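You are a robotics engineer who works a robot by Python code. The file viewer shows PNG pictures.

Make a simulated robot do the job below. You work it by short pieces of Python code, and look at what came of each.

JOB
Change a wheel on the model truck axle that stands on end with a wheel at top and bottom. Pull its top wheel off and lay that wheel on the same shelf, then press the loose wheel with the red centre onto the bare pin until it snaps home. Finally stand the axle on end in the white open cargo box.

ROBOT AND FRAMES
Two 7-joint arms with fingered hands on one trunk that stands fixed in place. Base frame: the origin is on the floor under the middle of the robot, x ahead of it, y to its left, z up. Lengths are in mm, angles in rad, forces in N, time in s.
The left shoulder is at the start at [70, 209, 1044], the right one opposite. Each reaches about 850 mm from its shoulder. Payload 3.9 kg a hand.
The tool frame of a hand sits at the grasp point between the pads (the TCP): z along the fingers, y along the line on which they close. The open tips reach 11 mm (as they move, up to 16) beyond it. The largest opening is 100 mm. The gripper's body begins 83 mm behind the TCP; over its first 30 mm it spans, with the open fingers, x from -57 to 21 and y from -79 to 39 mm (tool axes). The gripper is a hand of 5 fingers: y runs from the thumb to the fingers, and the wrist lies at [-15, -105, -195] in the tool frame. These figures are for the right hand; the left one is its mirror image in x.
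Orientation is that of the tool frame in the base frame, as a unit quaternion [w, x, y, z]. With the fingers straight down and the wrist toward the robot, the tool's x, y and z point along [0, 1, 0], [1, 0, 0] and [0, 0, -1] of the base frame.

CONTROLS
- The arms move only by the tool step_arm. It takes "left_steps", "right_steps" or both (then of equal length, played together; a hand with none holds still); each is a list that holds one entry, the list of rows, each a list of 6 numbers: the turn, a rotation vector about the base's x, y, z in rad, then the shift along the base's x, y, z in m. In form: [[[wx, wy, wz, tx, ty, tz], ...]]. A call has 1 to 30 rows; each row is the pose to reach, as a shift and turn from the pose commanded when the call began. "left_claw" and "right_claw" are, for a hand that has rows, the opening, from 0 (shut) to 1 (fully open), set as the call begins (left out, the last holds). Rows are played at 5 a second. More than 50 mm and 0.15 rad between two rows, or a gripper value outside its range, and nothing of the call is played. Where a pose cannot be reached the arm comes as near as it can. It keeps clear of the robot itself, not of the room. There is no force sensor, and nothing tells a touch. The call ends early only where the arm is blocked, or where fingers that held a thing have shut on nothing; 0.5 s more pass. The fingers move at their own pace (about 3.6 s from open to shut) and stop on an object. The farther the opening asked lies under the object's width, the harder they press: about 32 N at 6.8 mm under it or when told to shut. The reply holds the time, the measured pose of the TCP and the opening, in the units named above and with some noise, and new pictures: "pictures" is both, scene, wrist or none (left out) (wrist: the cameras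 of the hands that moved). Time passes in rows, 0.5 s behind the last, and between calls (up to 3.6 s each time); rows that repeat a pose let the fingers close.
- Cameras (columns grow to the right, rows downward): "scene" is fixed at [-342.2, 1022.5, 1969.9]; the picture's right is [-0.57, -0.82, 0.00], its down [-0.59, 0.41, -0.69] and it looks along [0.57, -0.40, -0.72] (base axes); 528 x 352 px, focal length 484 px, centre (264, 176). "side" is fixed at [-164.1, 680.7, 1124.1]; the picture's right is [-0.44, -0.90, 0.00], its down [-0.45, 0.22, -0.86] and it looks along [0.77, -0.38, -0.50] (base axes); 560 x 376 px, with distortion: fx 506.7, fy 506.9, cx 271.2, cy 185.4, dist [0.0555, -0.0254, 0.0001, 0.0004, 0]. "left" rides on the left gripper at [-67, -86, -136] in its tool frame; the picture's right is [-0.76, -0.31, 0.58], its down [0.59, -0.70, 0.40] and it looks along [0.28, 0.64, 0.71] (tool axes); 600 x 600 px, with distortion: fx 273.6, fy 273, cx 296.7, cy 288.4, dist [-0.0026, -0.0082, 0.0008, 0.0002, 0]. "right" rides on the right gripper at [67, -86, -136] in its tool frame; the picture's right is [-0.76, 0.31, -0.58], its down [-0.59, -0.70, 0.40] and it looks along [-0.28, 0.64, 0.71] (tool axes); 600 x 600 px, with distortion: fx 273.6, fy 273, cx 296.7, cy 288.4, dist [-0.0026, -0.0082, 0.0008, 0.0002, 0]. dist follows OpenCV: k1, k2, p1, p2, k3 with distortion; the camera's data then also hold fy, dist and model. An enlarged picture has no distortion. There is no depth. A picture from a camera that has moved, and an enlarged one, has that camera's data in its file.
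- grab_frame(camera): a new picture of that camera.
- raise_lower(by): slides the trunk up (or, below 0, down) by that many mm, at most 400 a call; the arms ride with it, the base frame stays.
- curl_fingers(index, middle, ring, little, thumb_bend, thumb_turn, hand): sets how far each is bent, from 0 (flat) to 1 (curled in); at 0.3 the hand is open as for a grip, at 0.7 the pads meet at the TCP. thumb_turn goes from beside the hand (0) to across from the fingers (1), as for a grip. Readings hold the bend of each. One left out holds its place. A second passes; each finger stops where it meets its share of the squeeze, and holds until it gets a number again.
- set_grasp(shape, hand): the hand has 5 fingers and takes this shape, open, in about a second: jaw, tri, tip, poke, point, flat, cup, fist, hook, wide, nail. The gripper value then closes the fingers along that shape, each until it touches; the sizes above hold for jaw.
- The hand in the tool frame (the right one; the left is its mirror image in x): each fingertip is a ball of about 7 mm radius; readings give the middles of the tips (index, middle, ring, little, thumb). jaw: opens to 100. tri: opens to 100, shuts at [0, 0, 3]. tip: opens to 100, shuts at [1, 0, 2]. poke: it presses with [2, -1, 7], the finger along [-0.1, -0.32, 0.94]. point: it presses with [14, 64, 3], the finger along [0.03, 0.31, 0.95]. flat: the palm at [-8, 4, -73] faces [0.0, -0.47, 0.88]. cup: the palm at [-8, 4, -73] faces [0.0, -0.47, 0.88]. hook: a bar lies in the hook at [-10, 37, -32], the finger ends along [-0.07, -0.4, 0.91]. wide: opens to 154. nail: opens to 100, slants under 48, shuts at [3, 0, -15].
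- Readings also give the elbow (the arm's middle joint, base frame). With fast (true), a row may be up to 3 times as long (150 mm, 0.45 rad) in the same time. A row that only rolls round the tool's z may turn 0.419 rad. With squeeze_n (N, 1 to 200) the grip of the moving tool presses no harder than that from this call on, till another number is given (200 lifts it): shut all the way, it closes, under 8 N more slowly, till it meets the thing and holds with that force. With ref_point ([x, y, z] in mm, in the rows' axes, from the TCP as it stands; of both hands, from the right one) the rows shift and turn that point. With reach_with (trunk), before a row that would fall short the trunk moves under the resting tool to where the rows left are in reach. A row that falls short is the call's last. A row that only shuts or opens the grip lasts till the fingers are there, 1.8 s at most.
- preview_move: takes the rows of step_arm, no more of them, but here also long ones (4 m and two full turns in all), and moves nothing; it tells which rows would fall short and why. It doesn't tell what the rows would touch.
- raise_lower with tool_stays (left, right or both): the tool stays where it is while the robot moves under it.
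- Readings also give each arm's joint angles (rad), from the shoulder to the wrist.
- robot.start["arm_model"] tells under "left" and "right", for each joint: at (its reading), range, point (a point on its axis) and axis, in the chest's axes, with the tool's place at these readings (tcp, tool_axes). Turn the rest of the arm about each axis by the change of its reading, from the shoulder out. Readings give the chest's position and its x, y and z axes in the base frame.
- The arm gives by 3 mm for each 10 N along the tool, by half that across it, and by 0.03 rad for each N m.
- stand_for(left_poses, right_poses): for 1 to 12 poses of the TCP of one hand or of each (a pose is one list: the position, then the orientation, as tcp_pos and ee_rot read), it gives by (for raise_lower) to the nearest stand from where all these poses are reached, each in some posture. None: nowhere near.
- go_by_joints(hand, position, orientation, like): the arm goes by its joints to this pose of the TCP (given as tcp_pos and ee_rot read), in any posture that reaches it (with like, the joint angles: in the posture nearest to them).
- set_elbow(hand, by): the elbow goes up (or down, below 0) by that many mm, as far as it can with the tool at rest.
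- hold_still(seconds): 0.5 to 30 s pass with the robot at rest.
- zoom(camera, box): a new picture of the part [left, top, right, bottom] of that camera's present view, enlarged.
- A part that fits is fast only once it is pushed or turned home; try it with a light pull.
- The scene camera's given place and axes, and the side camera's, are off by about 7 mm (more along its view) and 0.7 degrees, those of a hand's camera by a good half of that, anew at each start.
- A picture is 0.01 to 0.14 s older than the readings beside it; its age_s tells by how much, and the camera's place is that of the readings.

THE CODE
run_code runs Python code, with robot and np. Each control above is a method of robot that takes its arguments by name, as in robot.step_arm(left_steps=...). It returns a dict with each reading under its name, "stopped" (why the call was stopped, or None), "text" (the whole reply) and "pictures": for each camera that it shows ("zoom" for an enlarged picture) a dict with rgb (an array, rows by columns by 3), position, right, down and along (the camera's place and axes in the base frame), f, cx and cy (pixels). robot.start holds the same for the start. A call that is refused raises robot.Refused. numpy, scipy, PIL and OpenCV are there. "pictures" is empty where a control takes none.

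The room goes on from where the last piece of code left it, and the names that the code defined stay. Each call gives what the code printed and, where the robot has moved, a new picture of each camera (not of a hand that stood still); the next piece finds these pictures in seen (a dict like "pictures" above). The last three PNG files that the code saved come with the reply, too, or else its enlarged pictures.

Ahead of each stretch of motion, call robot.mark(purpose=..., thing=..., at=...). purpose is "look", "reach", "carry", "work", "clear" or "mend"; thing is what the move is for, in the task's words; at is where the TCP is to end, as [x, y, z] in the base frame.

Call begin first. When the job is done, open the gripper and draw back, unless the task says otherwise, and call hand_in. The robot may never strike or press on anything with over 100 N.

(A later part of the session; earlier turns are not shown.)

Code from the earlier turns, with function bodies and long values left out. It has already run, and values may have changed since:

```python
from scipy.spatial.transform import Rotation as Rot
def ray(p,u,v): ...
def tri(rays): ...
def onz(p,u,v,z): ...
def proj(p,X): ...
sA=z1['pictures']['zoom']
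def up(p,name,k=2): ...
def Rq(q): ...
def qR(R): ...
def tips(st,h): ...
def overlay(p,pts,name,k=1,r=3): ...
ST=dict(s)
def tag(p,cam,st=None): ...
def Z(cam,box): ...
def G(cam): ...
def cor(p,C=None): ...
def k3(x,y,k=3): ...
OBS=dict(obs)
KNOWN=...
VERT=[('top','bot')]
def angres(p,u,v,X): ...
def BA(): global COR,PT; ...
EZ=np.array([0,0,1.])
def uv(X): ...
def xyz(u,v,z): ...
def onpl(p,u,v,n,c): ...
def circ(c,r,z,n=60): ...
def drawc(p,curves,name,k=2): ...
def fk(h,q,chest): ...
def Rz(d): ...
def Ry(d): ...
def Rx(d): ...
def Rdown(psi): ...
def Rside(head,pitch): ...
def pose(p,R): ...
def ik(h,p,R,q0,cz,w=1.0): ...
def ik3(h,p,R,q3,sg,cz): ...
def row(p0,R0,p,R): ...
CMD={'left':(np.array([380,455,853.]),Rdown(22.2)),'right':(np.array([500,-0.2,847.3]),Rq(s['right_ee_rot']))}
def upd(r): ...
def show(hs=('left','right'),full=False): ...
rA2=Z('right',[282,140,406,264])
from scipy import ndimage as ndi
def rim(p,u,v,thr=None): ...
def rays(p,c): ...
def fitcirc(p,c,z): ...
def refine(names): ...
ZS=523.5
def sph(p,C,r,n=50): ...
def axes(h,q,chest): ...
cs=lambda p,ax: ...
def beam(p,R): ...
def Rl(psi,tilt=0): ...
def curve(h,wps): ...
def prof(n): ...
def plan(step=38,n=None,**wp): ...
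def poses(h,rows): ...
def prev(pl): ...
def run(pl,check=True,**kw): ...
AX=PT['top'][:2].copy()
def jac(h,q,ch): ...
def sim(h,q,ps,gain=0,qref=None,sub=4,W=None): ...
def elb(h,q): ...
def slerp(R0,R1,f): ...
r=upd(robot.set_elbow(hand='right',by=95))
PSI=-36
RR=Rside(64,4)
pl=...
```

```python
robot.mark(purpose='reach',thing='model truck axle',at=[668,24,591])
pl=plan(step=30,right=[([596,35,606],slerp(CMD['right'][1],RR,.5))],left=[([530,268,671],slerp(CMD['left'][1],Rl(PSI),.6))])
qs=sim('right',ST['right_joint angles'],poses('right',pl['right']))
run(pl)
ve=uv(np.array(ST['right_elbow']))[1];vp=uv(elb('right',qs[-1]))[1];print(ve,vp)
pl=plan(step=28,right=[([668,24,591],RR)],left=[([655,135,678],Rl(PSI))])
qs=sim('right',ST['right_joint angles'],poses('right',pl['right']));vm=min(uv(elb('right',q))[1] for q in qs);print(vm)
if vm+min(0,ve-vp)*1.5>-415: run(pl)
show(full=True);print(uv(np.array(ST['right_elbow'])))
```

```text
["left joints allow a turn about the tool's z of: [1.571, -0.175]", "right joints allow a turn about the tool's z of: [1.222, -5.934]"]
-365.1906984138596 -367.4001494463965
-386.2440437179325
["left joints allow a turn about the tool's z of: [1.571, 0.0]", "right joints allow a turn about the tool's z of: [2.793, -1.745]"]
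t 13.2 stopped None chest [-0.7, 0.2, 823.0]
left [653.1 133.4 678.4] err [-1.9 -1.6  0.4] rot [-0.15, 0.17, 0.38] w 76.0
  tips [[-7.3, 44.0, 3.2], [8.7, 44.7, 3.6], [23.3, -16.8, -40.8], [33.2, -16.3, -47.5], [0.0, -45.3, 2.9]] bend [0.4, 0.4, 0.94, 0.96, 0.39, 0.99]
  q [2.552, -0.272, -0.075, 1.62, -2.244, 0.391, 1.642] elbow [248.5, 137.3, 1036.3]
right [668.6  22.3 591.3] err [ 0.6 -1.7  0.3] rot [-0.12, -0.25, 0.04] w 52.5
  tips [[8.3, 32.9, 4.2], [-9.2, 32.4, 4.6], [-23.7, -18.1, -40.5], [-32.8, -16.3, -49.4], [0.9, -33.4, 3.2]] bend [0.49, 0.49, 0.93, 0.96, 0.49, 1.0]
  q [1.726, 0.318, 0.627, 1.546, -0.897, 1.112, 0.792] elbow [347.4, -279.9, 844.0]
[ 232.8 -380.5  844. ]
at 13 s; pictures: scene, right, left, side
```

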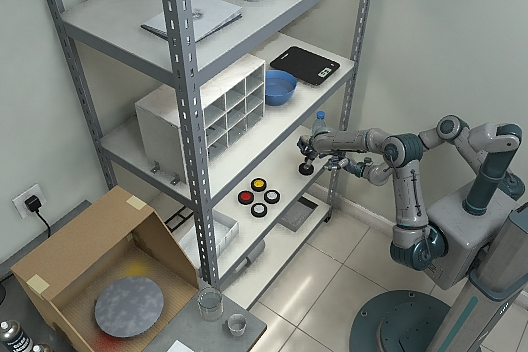

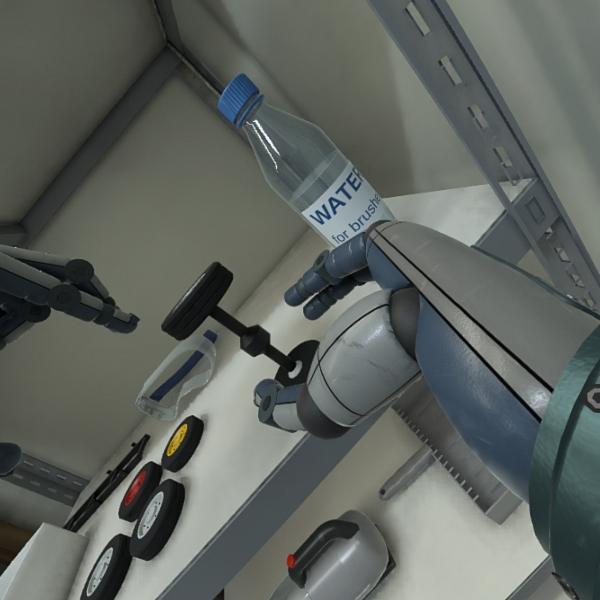

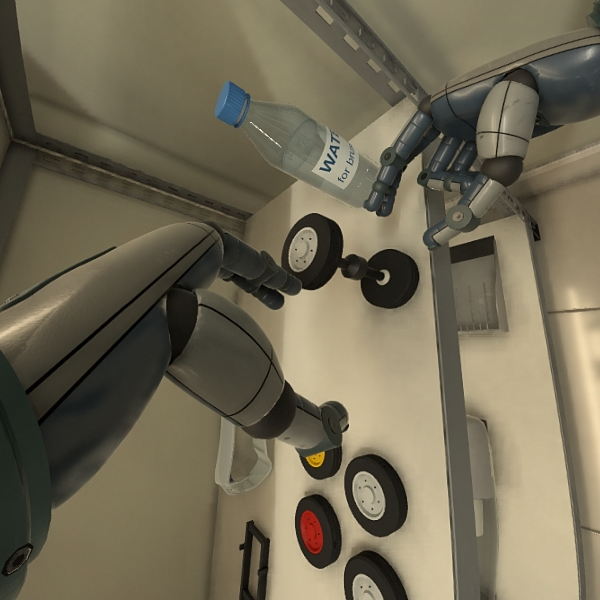

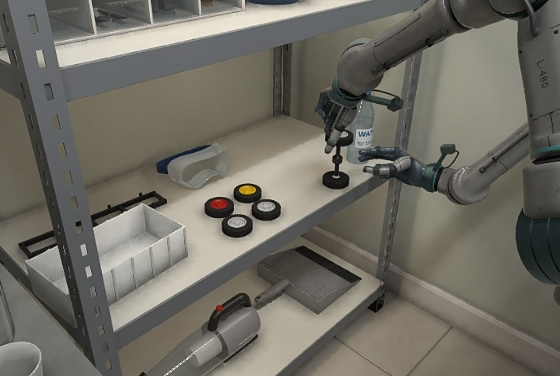

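```python
for i in range(4):
    r=robot.grab_frame(camera='left');print(list(r.keys()),r['pictures']['left']['position'],np.round(r['pictures']['left']['along'],4).tolist())
print(seen['left']['position'],np.array(ST['left_tcp_pos'])+Rq(ST['left_ee_rot'])@[-67,-86,-136])
lA3=Z('left',[270,185,430,345]);rA3=Z('right',[150,240,325,415]);lW3=Z('left',[280,440,420,580])
def axc(A,z0=ZS): return [circ(A,31,z0+128),circ(A,31,z0+113),circ(A,19.1,z0+129.9),circ(A,31,z0+17),circ(A,31,z0+2),circ(A,12,z0+71,24),circ(A,12,z0+59,24),circ(A,4.5,z0+19,12)]
drawc(lA3,axc(AX),'a.png');drawc(rA3,axc(AX),'b.png');drawc(lW3,[circ(PT[n],19.1,PT[n][2]) for n in('red','g2')],'c.png',1)
```

```text
['stopped', 'text', 'taken', 'pictures'] [520.9  95.5 785. ] [0.81, 0.0339, -0.5854]
['stopped', 'text', 'taken', 'pictures'] [520.9  95.5 785. ] [0.81, 0.0339, -0.5854]
['stopped', 'text', 'taken', 'pictures'] [520.9  95.5 785. ] [0.81, 0.0339, -0.5854]
['stopped', 'text', 'taken', 'pictures'] [520.9  95.5 785. ] [0.81, 0.0339, -0.5854]
[520.9  95.5 785. ] [520.8  96.3 785.7]
at 13 s; pictures: a.png, b.png, c.png
```

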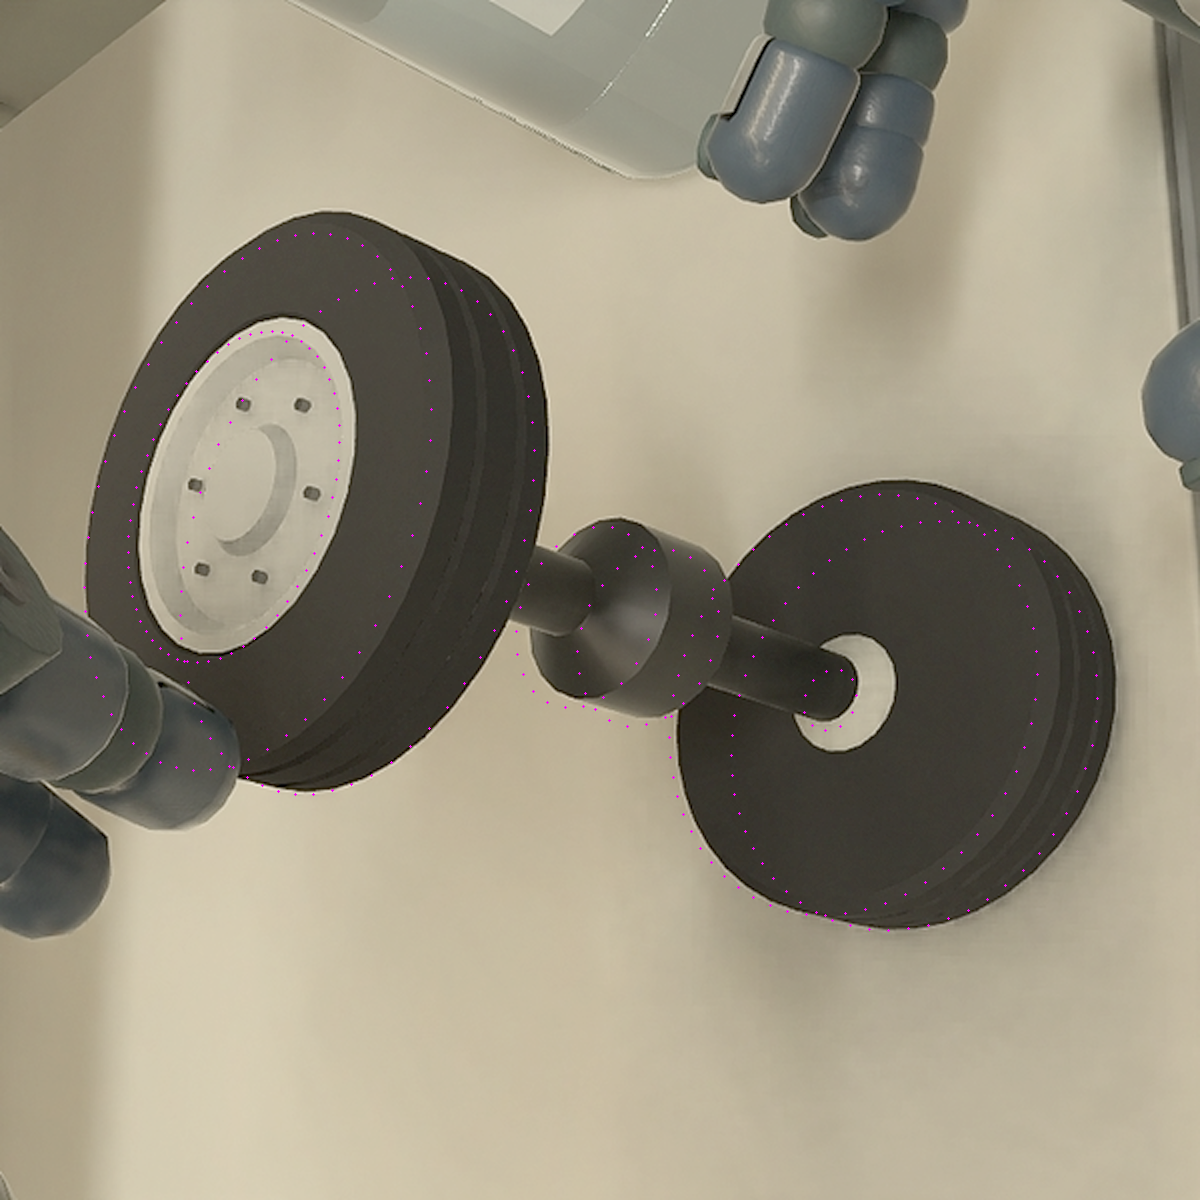

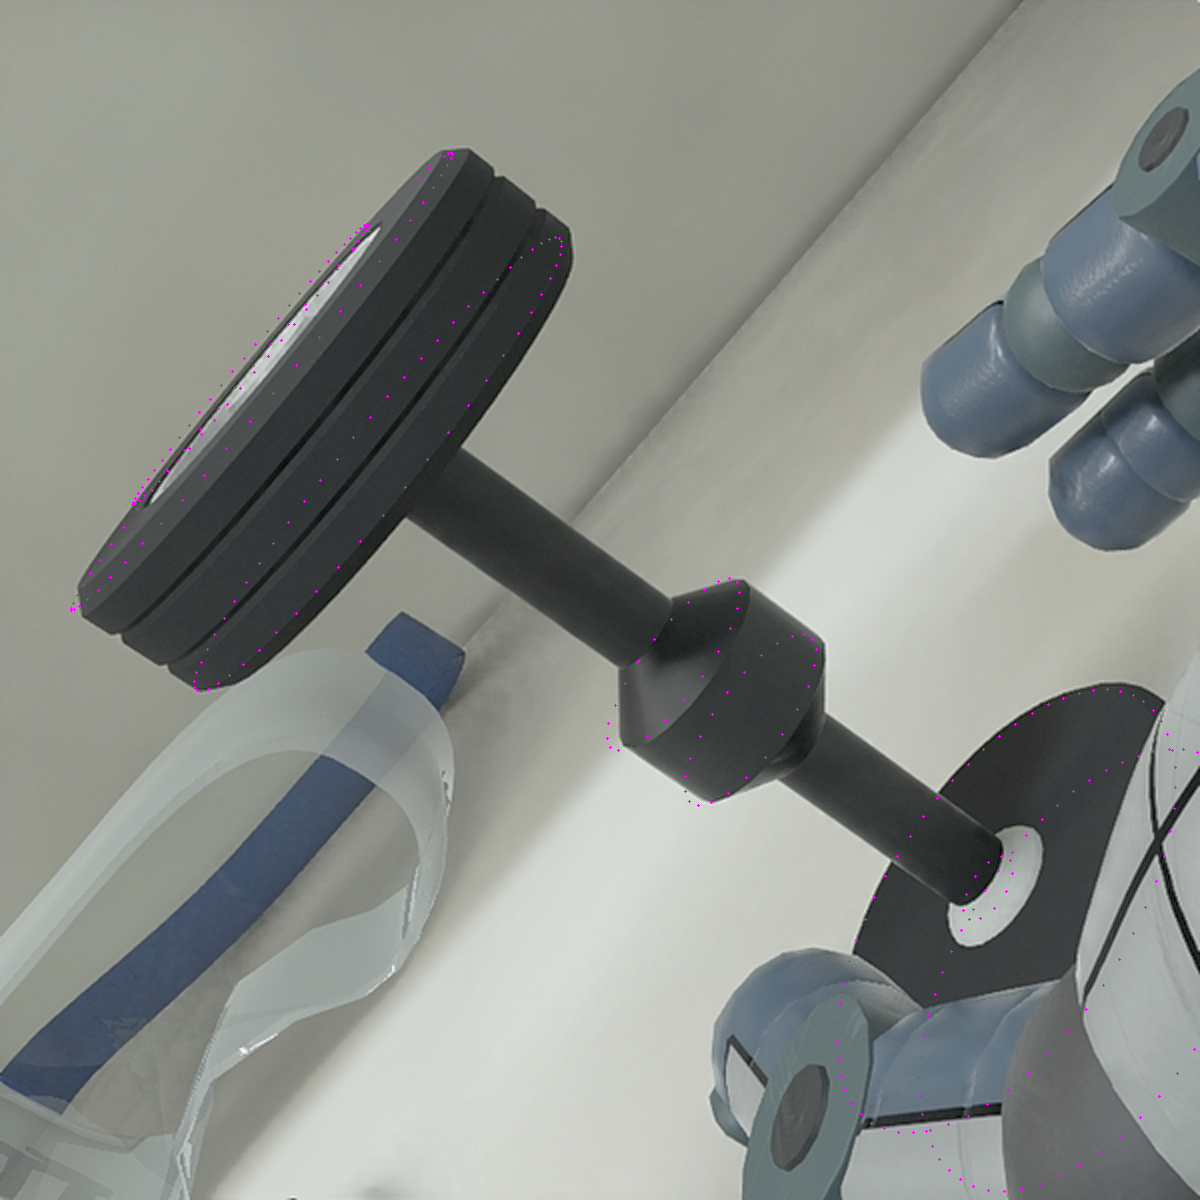

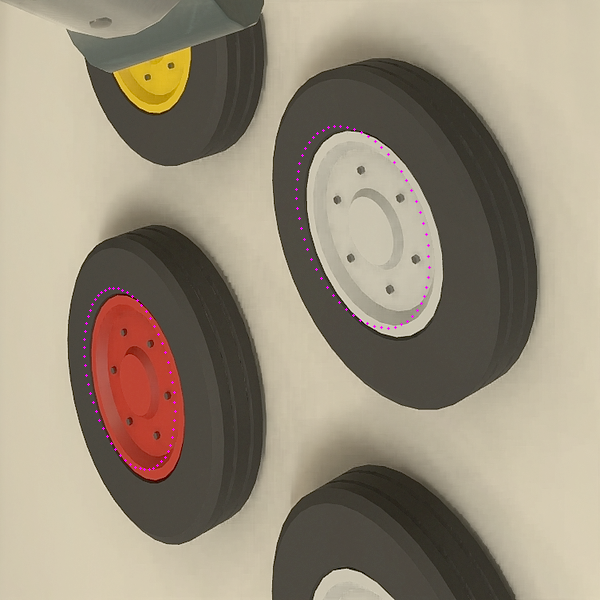

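```python
def addrim(n,p,u,v):
    x,e_=fitcirc(p,rim(p,u,v),PT[n][2]);q=proj(cor(p),[x[0],x[1],PT[n][2]])[0];print(n,np.round(x,2).tolist(),e_,q);OBS[n].append((p,*q))
addrim('top',lA3,123,243);addrim('red',lW3,135,382);addrim('g2',lW3,371,230)
OBS['top'].append((rA3,*k3(271,361,2)))
OBS['bot']+=[(lA3,*k3(845,692,2)),(rA3,*k3(995,885,2))]
OBS['diff']=[(lA3,*k3(632,617,2)),(rA3,*k3(723,689,2)),(rA2,271.5,334.5),(sA,*k3(498,411,2))]
VERT.append(('top','diff'))
tr=tips(ST,'right');tl=tips(ST,'left')
KNOWN+=[(lA3,*k3(762,153,2),tr[0]),(lA3,*k3(860,190,2),tr[1]),(rA3,*k3(978,402,2),tr[0]),(rA3,*k3(1105,497,2),tr[1]),(lA3,*k3(173,764,2),tl[0])]
BA()
```

```text
top [709.76, 69.32, 19.16] 0.03689663587798009 [119.7 242.1]
red [714.63, 365.84, 19.17] 0.0329257820282578 [135.2 384.1]
g2 [661.39, 277.43, 19.17] 0.03206231114552338 [370.4 229.9]
cost 33.259977939671714
side [-0.38, -0.23, 0.24] [-7.7 -1.3  3.5]
scene [-0.45, 0.61, 0.63] [-4.   4.   3.4]
left [-0.2, 0.14, 0.52] [2.2 1.  1.4]
right [0.07, 0.31, 0.22] [-1.5  1.1 -0.2]
red [717.9 367.3 541.7] [1.2 0.7 0.8] [0.1, 0.4, 0.3, 0.3, 0.5, 0.2]
yel [746.5 287.2 541.7] [1.3 0.7 0.8] [0.1, 0.4, 0.3, 0.3, 0.7]
g1 [635.9 359.2 541.8] [1.1 0.6 0.8] [0.1, 0.4, 0.2, 0.4]
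g2 [664.3 279.2 541.7] [1.  0.6 0.8] [0.1, 0.5, 0.3, 0.5, 0.2]
top [712.4  70.5 652.6] [0.9 0.4 0.6] [0.1, 0.3, 0.7, 0.6, 0.4, 0.5]
bot [712.3  70.5 541.6] [0.9 0.4 0.7] [0.1, 0.3, 0.5, 0.4, 0.2]
bFR [706.3 531.2 593. ] [1.6 1.  1.1] [0.1, 0.7, 0.9]
bNR [594.1 480.8 592.9] [1.3 0.8 1.1] [0.9, 0.1, 1.5, 4.0]
bNRb [593.1 480.7 523.1] [1.4 0.8 1.4] [0.1, 0.3, 0.2]
bNL [497.5 695.2 593.2] [1.3 1.  1.1] [0.6, 1.5]
bFL [612.6 746.7 593. ] [1.7 1.3 1.1] [0.1, 0.4]
cap [793.6 -47.9 725.3] [3.4 1.6 1.4] [1.5, 2.7, 1.2]
tab1 [838.8 508.5 541.4] [2.1 1.1 1.4] [0.1, 0.8, 0.6]
tab2 [817.9 581.3 541.4] [2.1 1.2 1.4] [0.2, 1.4, 1.4]
tile [499.2 -38.6   0. ] [2.8 2.6 1. ] [1.5, 1.0]
tile2 [363.6 343.5   0. ] [2.7 2.6 1. ] [1.4, 1.2]
diff [712.3  70.4 587.6] [0.9 0.4 0.6] [0.4, 0.0, 0.6, 0.1]
at 13 s; pictures: none, as the robot has not moved
```

```python
AX=PT['top'][:2].copy();ZS=522.7
GR=np.array([0,-0.3,3.0]);GL=np.array([0.35,0.3,3.7])
RL=Rl(PSI)
pR=np.array([*AX,587.6])-RR@GR;pL=np.array([*AX,645.0])-RL@GL
robot.mark(purpose='reach',thing='model truck axle and its top wheel',at=pR.tolist())
run(plan(step=22,right=[(pR-RR[:,2]*22,RR),(pR,RR)],left=[(pL+[-8,9,28],RL),(pL+[0,0,21],RL)]))
show(full=True)
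lA4=Z('left',[230,220,430,420]);rA4=Z('right',[110,230,340,460]);sA4=Z('side',[295,115,395,195])
```

```text
["left joints allow a turn about the tool's z of: [0.873, 0.0]", "right joints allow a turn about the tool's z of: [2.269, -1.047]"]
t 15.5 stopped None chest [0.3, -1.0, 824.0]
left [710.7  68.3 667.8] err [-0.6 -1.1 -1.6] rot [-0.05, 0.22, 0.4] w 76.0
  tips [[-7.3, 44.0, 3.2], [8.7, 44.7, 3.6], [23.3, -16.8, -40.8], [33.2, -16.3, -47.5], [0.0, -45.3, 2.9]] bend [0.4, 0.4, 0.94, 0.96, 0.39, 0.99]
  q [2.334, -0.316, -0.035, 1.257, -2.724, 0.436, 2.171] elbow [287.8, 117.7, 992.9]
right [710.1  68.  588.4] err [-1.3  0.4  0.6] rot [-0.16, -0.18, -0.01] w 52.5
  tips [[8.3, 32.9, 4.2], [-9.2, 32.4, 4.6], [-23.7, -18.1, -40.5], [-32.8, -16.3, -49.4], [0.9, -33.4, 3.2]] bend [0.49, 0.49, 0.93, 0.96, 0.49, 1.0]
  q [1.632, 0.162, 0.684, 1.271, -0.812, 0.972, 0.862] elbow [358.1, -240.8, 820.0]
at 16 s; pictures: scene, right, left, side, 075_zoom.png, 076_zoom.png, 077_zoom.png
```

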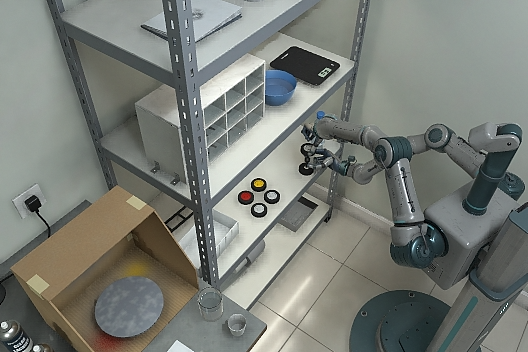

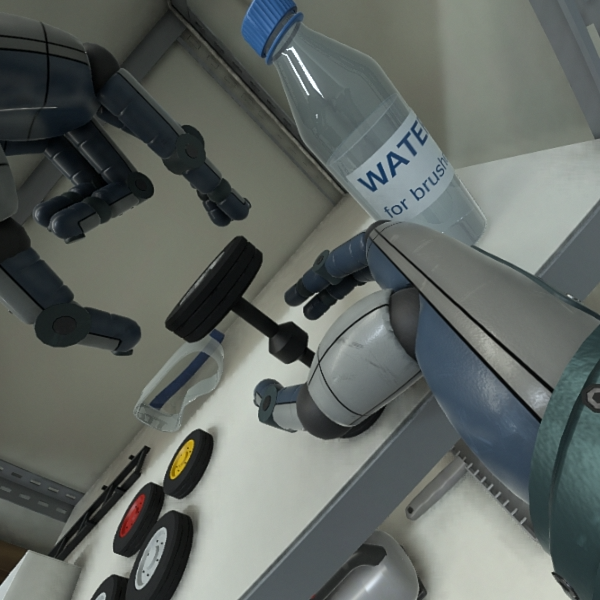

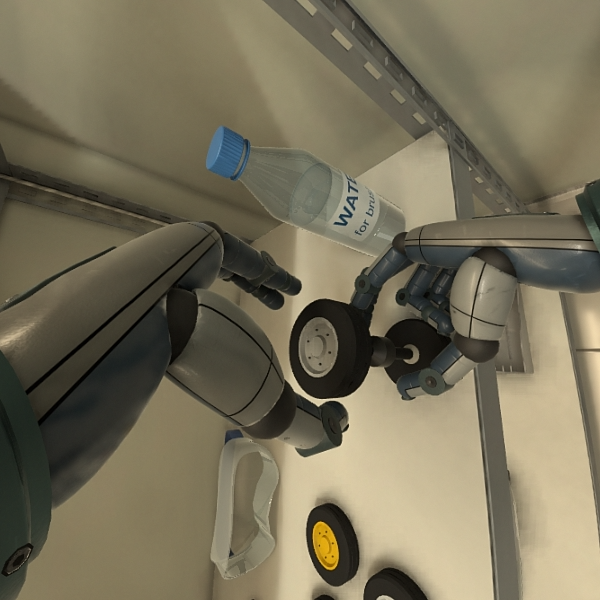

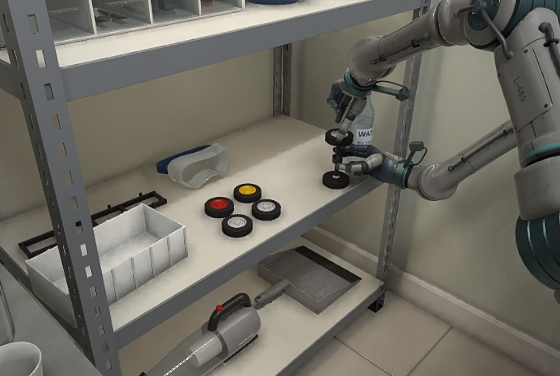

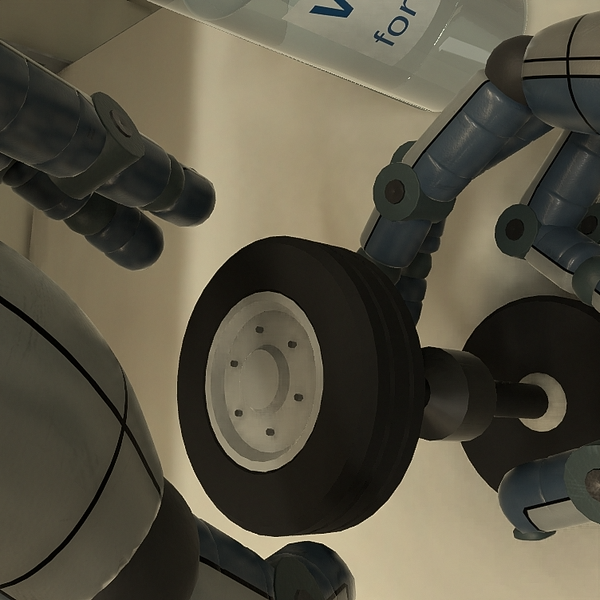

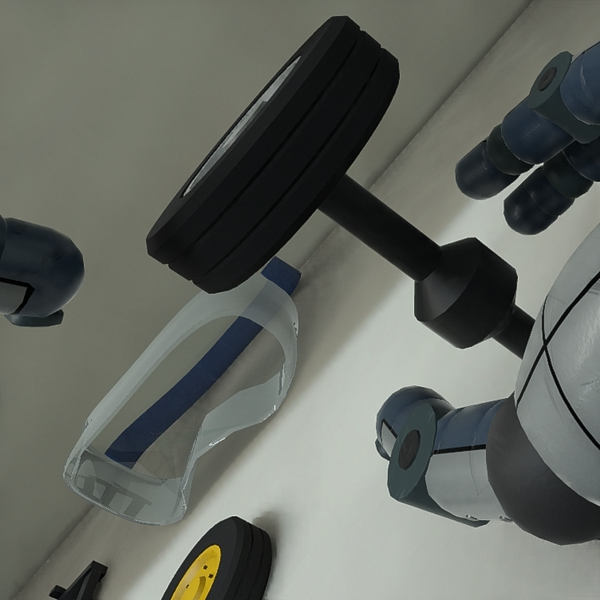

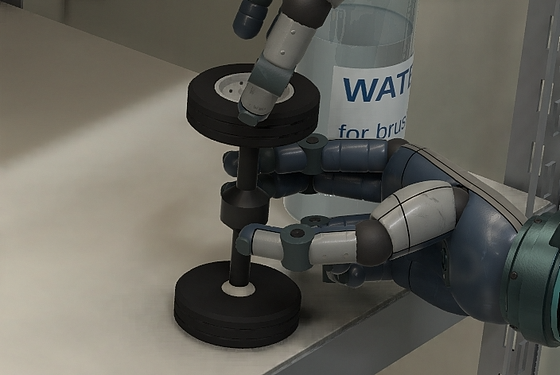

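```python
addrim('top',lA4,262,380)
OBS['diff'].append((rA4,466,292));OBS['bot'].append((lA4,540,402))
tr=tips(ST,'right');tl=tips(ST,'left')
KNOWN+=[(rA4,481,175,tr[0]),(rA4,526,211,tr[1]),(lA4,184,197,tl[0]),(lA4,132,239,tl[1]),(rA4,42,271,tl[4]),(lA4,529,495,tr[4]),(sA4,236,162.5,tr[0]),(sA4,247,27,tl[1])]
BA()
for h,n in(('right','diff'),('left','top')): print(n,Rq(ST[h+'_ee_rot']).T@(PT[n]-ST[h+'_tcp_pos']),CMD[h][1].T@(PT[n]-CMD[h][0]))
print(tr,tl)
```

```text
top [713.82, 71.95, 19.3] 0.04047840348360765 [258.9 379.1]
cost 41.99456994904013
side [-0.42, -0.2, 0.28] [-8.3 -1.3  3.9]
scene [-0.47, 0.64, 0.65] [-4.3  4.2  3.7]
left [-0.17, 0.2, 0.41] [1.4 1.  1.6]
right [0.07, 0.25, 0.24] [-0.7  0.5 -0.6]
red [717.3 367.4 541.7] [1.  0.6 0.7] [0.2, 0.4, 0.4, 0.3, 0.5, 0.4]
yel [746.  287.3 541.7] [1.1 0.6 0.7] [0.1, 0.5, 0.3, 0.3, 0.8]
g1 [635.5 359.3 541.7] [1.  0.6 0.7] [0.1, 0.4, 0.3, 0.3]
g2 [663.8 279.2 541.7] [0.9 0.5 0.7] [0.2, 0.4, 0.5, 0.6, 0.5]
top [711.8  70.8 653.1] [0.6 0.3 0.5] [0.2, 0.4, 0.8, 0.5, 0.6, 0.7, 0.7]
bot [711.7  70.8 542. ] [0.7 0.3 0.6] [0.2, 0.6, 0.4, 0.8, 0.2, 0.7]
bFR [705.9 531.4 592.8] [1.4 0.9 1. ] [0.1, 0.7, 1.0]
bNR [593.7 480.8 592.7] [1.1 0.7 1. ] [0.9, 0.2, 1.3, 4.0]
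bNRb [592.6 480.7 523. ] [1.3 0.7 1.3] [0.1, 0.3, 0.1]
bNL [496.9 695.2 593. ] [1.2 1.  1. ] [0.5, 1.4]
bFL [611.9 746.8 592.8] [1.5 1.2 1. ] [0.1, 0.4]
cap [793.1 -47.6 725.8] [3.3 1.6 1.4] [1.6, 2.8, 1.3]
tab1 [838.4 508.7 541.1] [1.9 1.  1.3] [0.1, 0.6, 0.5]
tab2 [817.4 581.5 541.1] [1.9 1.1 1.3] [0.2, 1.3, 1.3]
tile [498.7 -39.1   0. ] [2.7 2.6 1. ] [1.6, 1.1]
tile2 [363.  343.3   0. ] [2.6 2.6 1. ] [1.3, 1.0]
diff [711.6  70.7 587.9] [0.7 0.3 0.5] [0.8, 0.3, 0.6, 0.0, 0.4]
diff [-0.3  0.2  3.1] [ 0.3 -1.1  2.8]
top [-2.2 -0.5 14.8] [-4.  -0.4 15.9]
[[741.7  57.9 596.5]
 [741.   57.3 579. ]
 [675.5  38.1 567.6]
 [672.9  28.7 559.1]
 [681.5  85.6 588.9]] [[743.   37.9 662.3]
 [752.5  49.9 667.1]
 [702.3  85.2 714. ]
 [706.9  90.8 723.5]
 [674.4  95.4 665.2]]
at 16 s; pictures: none, as the robot has not moved
```

```python
AX=PT['top'][:2].copy()
pL=np.array([*AX,645.3])-RL@GL+[.4,.6,.3]
robot.mark(purpose='reach',thing='top wheel',at=pL.tolist())
pl=plan(n=6,left=[(pL,RL)]);pl['right']=[[0.]*6]*6
run(pl,right_claw=0.0);show()
def grip(h,c,**kw): return run({h:[[0.]*6]},check=False,**{h+'_claw':c},**kw)
if 18<ST['right_gripper_width']<27:
    grip('left',0.0);show()
lA5=Z('left',[230,220,430,420]);rA5=Z('right',[110,210,340,440]);sA5=Z('side',[295,115,395,195])
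```

```text
["left joints allow a turn about the tool's z of: [0.873, 0.0]", "right joints allow a turn about the tool's z of: [2.269, -1.047]"]
t 17.2 stopped None chest [0.4, -1.0, 823.9]
left [709.5  69.4 649. ] err [-1.5 -0.9  0. ] rot [-0.05, 0.22, 0.4] w 76.0
  tips [[-7.3, 44.0, 3.2], [8.7, 44.7, 3.6], [23.3, -16.8, -40.8], [33.2, -16.3, -47.5], [0.0, -45.3, 2.9]] bend [0.4, 0.4, 0.94, 0.96, 0.39, 0.99]
right [710.2  67.7 588.2] err [-1.2  0.1  0.4] rot [-0.16, -0.18, -0.01] w 17.0
  tips [[8.6, 15.1, 4.0], [-9.3, 14.4, 4.5], [-23.7, -18.1, -40.5], [-32.8, -16.3, -49.4], [1.3, -18.8, 2.4]] bend [0.63, 0.64, 0.94, 0.96, 0.62, 1.0]
at 17 s; pictures: scene, right, left, side, 081_zoom.png, 082_zoom.png, 083_zoom.png
```

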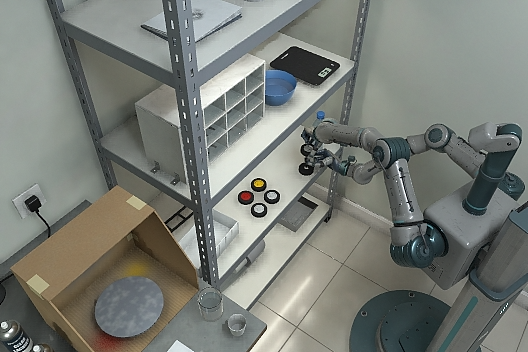

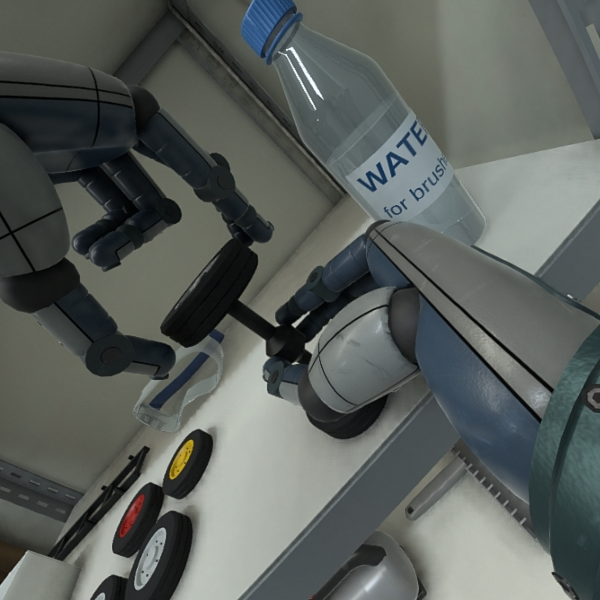

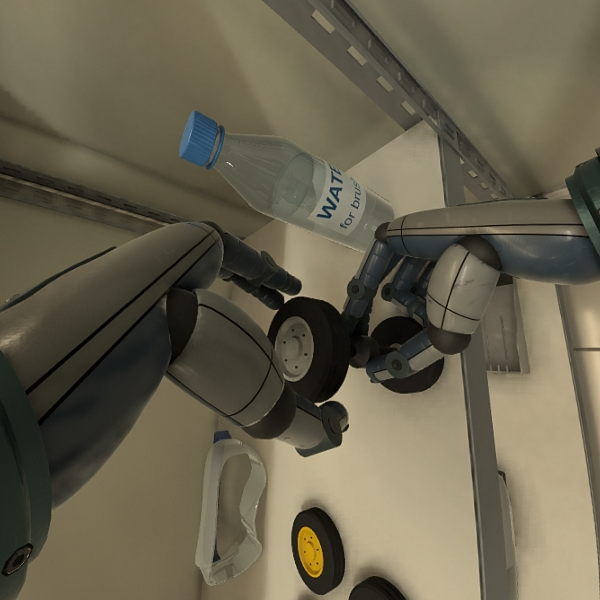

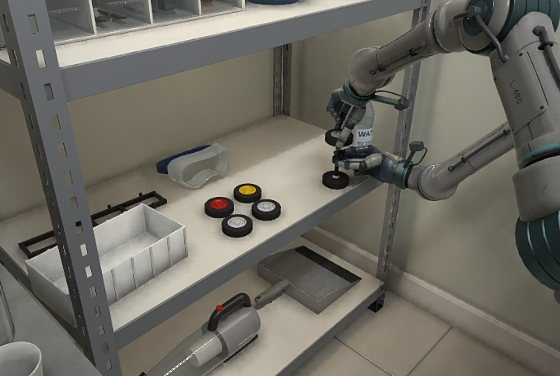

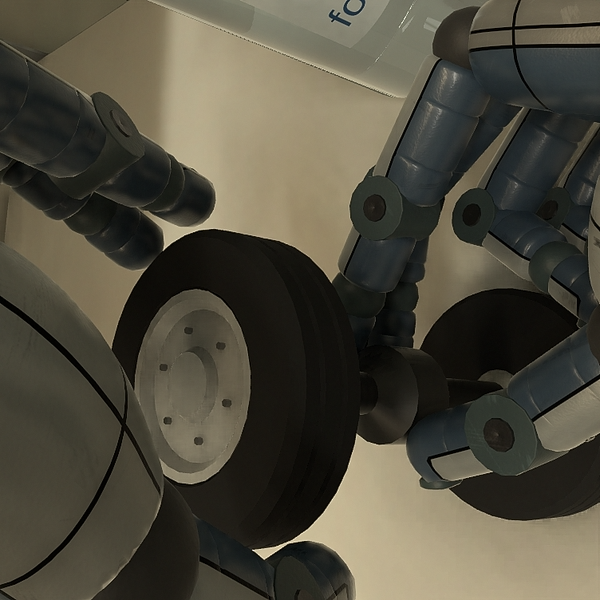

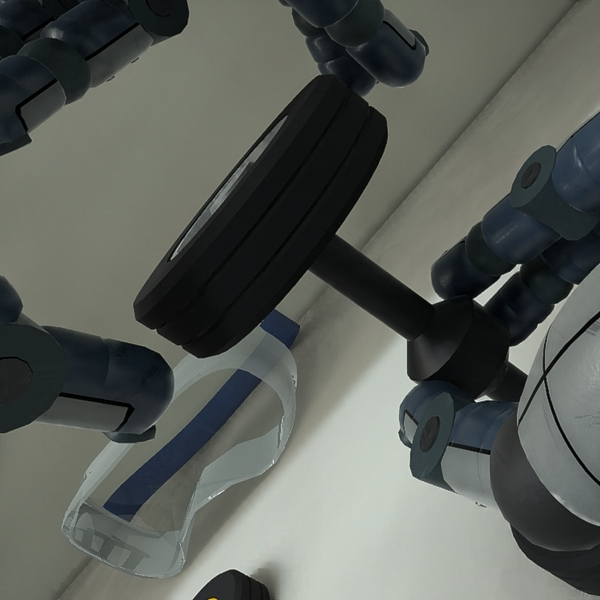

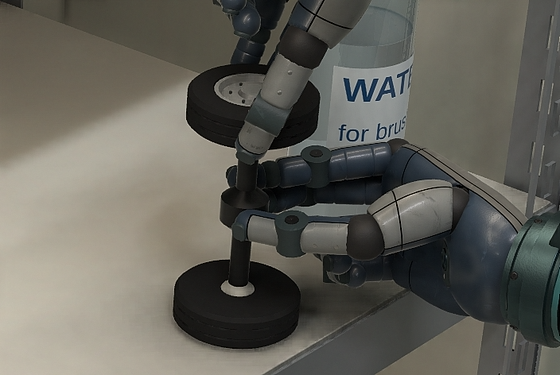

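```python
def edgefit(p,P0,P1,r,n=25,w=14):
    # edges of a dark shaft between 3D points; returns centre pixels and widths
    g=ndi.gaussian_filter(p['rgb'].astype(float).mean(2),.8);q=cor(p);out=[]
    a,b=proj(q,[P0,P1]);t=(b-a)/np.linalg.norm(b-a);nn=np.array([-t[1],t[0]])
    for f in np.linspace(0,1,n):
        P=np.array(P0)*(1-f)+np.array(P1)*f;c=proj(q,P)[0];rp=r*p['f']/((P-q['position'])@q['along'])
        es=[]
        for sg in(1,-1):
            ss=np.arange(max(0,rp-w),rp+w,.25);pts=c+np.outer(ss*sg,nn);v=ndi.map_coordinates(g,[pts[:,1],pts[:,0]],order=1)
            d=ndi.gaussian_filter1d(np.gradient(v),2);i=d.argmax();es.append((pts[i],d[i]))
        if min(e[1] for e in es)>1.5:
            d1,d2=ray(q,*es[0][0])[1],ray(q,*es[1][0])[1];d=(d1+d2)/np.linalg.norm(d1+d2)
            lat=np.cross(EZ,P-q['position']);lat/=np.linalg.norm(lat);D=np.linalg.norm(P-q['position'])
            out.append([P[2],(d*D)@lat,np.linalg.norm(d1-d2)*D])
    return np.array(out),lat
for nm,p in(('r4',rA4),('r5',rA5)):
    o,lat=edgefit(p,[*AX,603],[*AX,622],4.7,5);print(nm,np.round(o,2).tolist(),np.round(lat,2).tolist())
for nm,p in(('s0',sA),('s5',sA5)):
    o,lat=edgefit(p,[*AX,560],[*AX,566],4.7,4,6);print(nm,np.round(o,2).tolist(),np.round(lat,2).tolist())
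for p,px in((lA4,(262,380)),(lA5,(195,385))): print(fitcirc(p,rim(p,*px,thr=45),653.1))
drawc(rA5,axc(AX,523),'a.png');drawc(lA5,axc(AX,523),'b.png')
```

```text
r4 [[603.0, 0.47, 9.89], [607.75, 0.47, 9.89], [612.5, 0.46, 9.88], [617.25, 0.46, 9.87], [622.0, 0.48, 9.81]] [-0.52, 0.85, 0.0]
r5 [[603.0, 2.44, 9.96], [607.75, 2.5, 9.9], [612.5, 2.68, 10.06], [617.25, 2.74, 9.88], [622.0, 2.74, 9.82]] [-0.53, 0.85, 0.0]
s0 [[560.0, 0.19, 9.75], [562.0, 0.19, 9.75], [564.0, 0.19, 9.75], [566.0, 0.19, 9.75]] [0.57, 0.82, -0.0]
s5 [[560.0, 0.55, 9.7], [562.0, 0.55, 9.7], [564.0, 0.48, 9.83], [566.0, 0.48, 9.83]] [0.57, 0.82, -0.0]
(array([712.5,  71.4,  19.4]), np.float64(0.04723087248956048))
(array([757.2,  89.6,  38.2]), np.float64(10.467100503243408))
at 17 s; pictures: a.png, b.png
```

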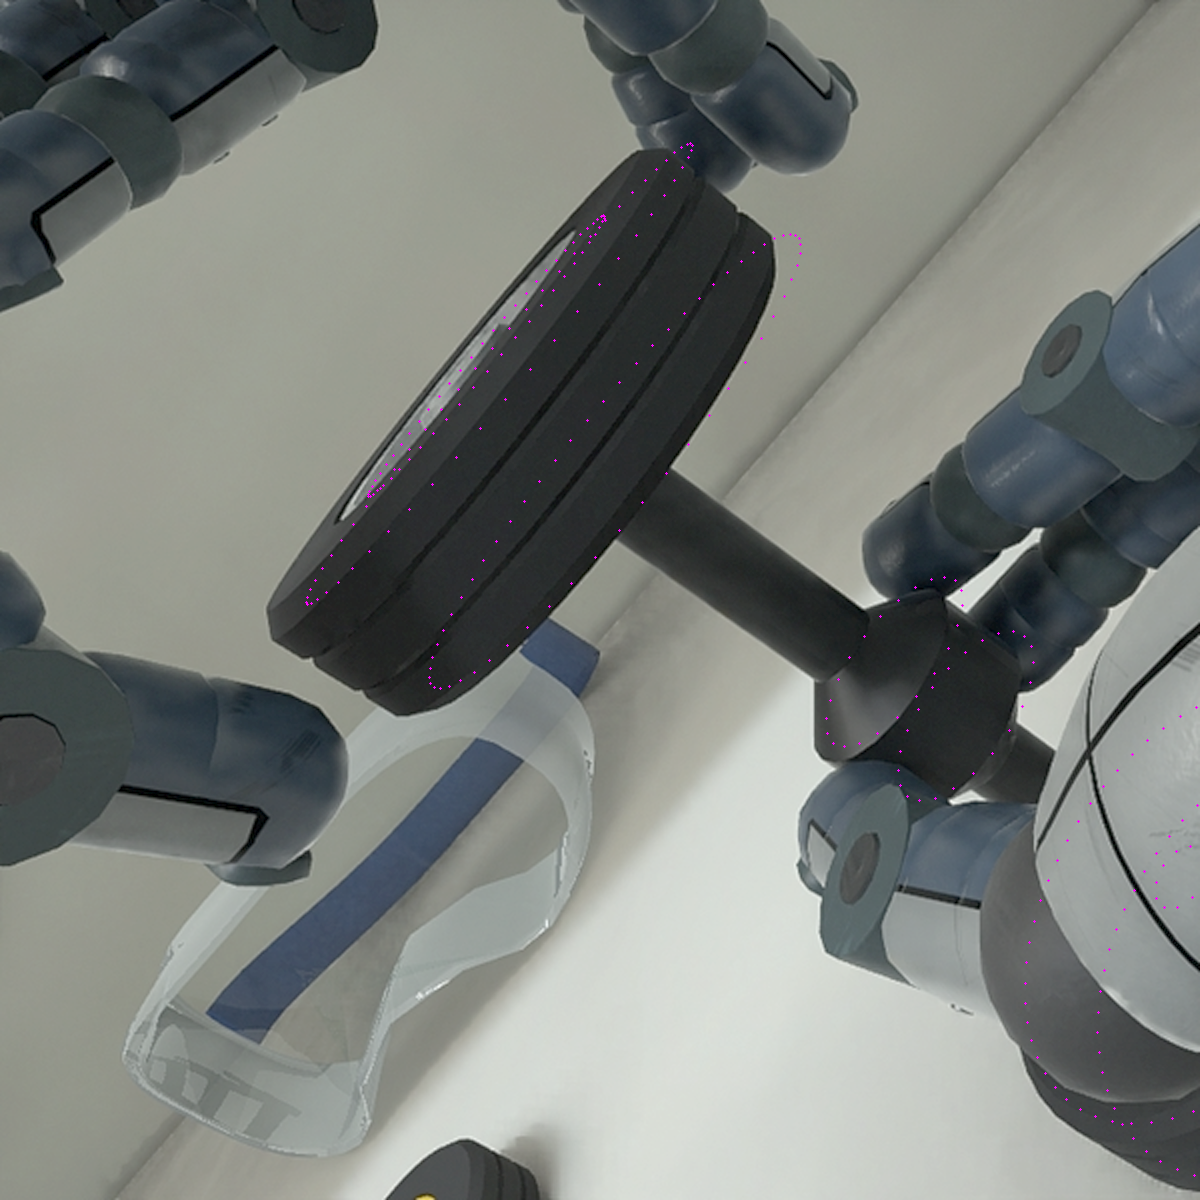

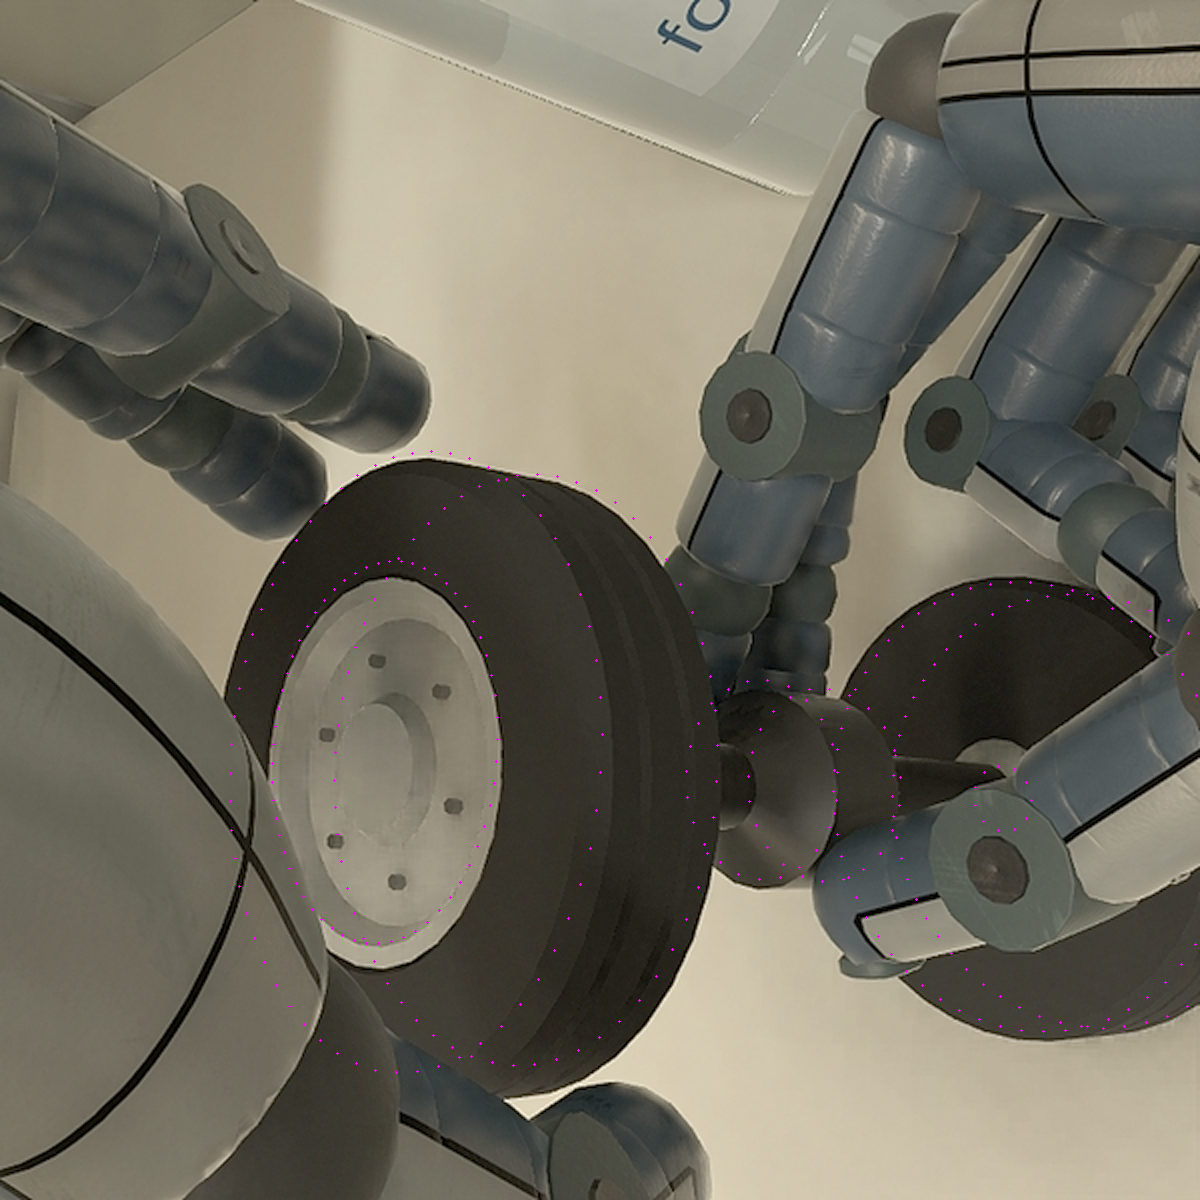

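```python
AX=np.array([709.7,72.7])
pL=CMD['left'][0]+[-1.5,2.0,0]
robot.mark(purpose='reach',thing='top wheel',at=pL.tolist())
rw=row(*CMD['left'],pL,RL)
run({'left':[rw,rw,rw]},left_claw=0.0);show()
lA6=Z('left',[230,220,430,420]);rA6=Z('right',[110,210,340,440]);sA6=Z('side',[295,115,395,195])
```

```text
["left joints allow a turn about the tool's z of: [0.873, 0.0]"]
t 18.3 stopped None chest [0.5, -1.0, 823.9]
left [709.2  70.1 648. ] err [-0.3 -2.2 -1. ] rot [-0.11, 0.3, 0.56] w 63.6
  tips [[-7.7, 40.8, 3.8], [8.2, 37.8, 3.1], [23.3, -16.8, -40.8], [33.2, -16.3, -47.5], [0.0, -39.6, 3.1]] bend [0.43, 0.46, 0.94, 0.96, 0.44, 0.99]
right [711.   66.6 586.4] err [-0.4 -1.  -1.4] rot [-0.24, -0.04, -0.01] w 13.7
  tips [[7.2, 14.4, 3.8], [-7.1, 11.7, 2.9], [-23.1, -20.1, -51.9], [-32.0, -17.7, -61.2], [2.5, -17.9, 2.1]] bend [0.64, 0.67, 1.0, 1.0, 0.61, 1.0]
at 18 s; pictures: scene, right, left, side, 087_zoom.png, 088_zoom.png, 089_zoom.png
```

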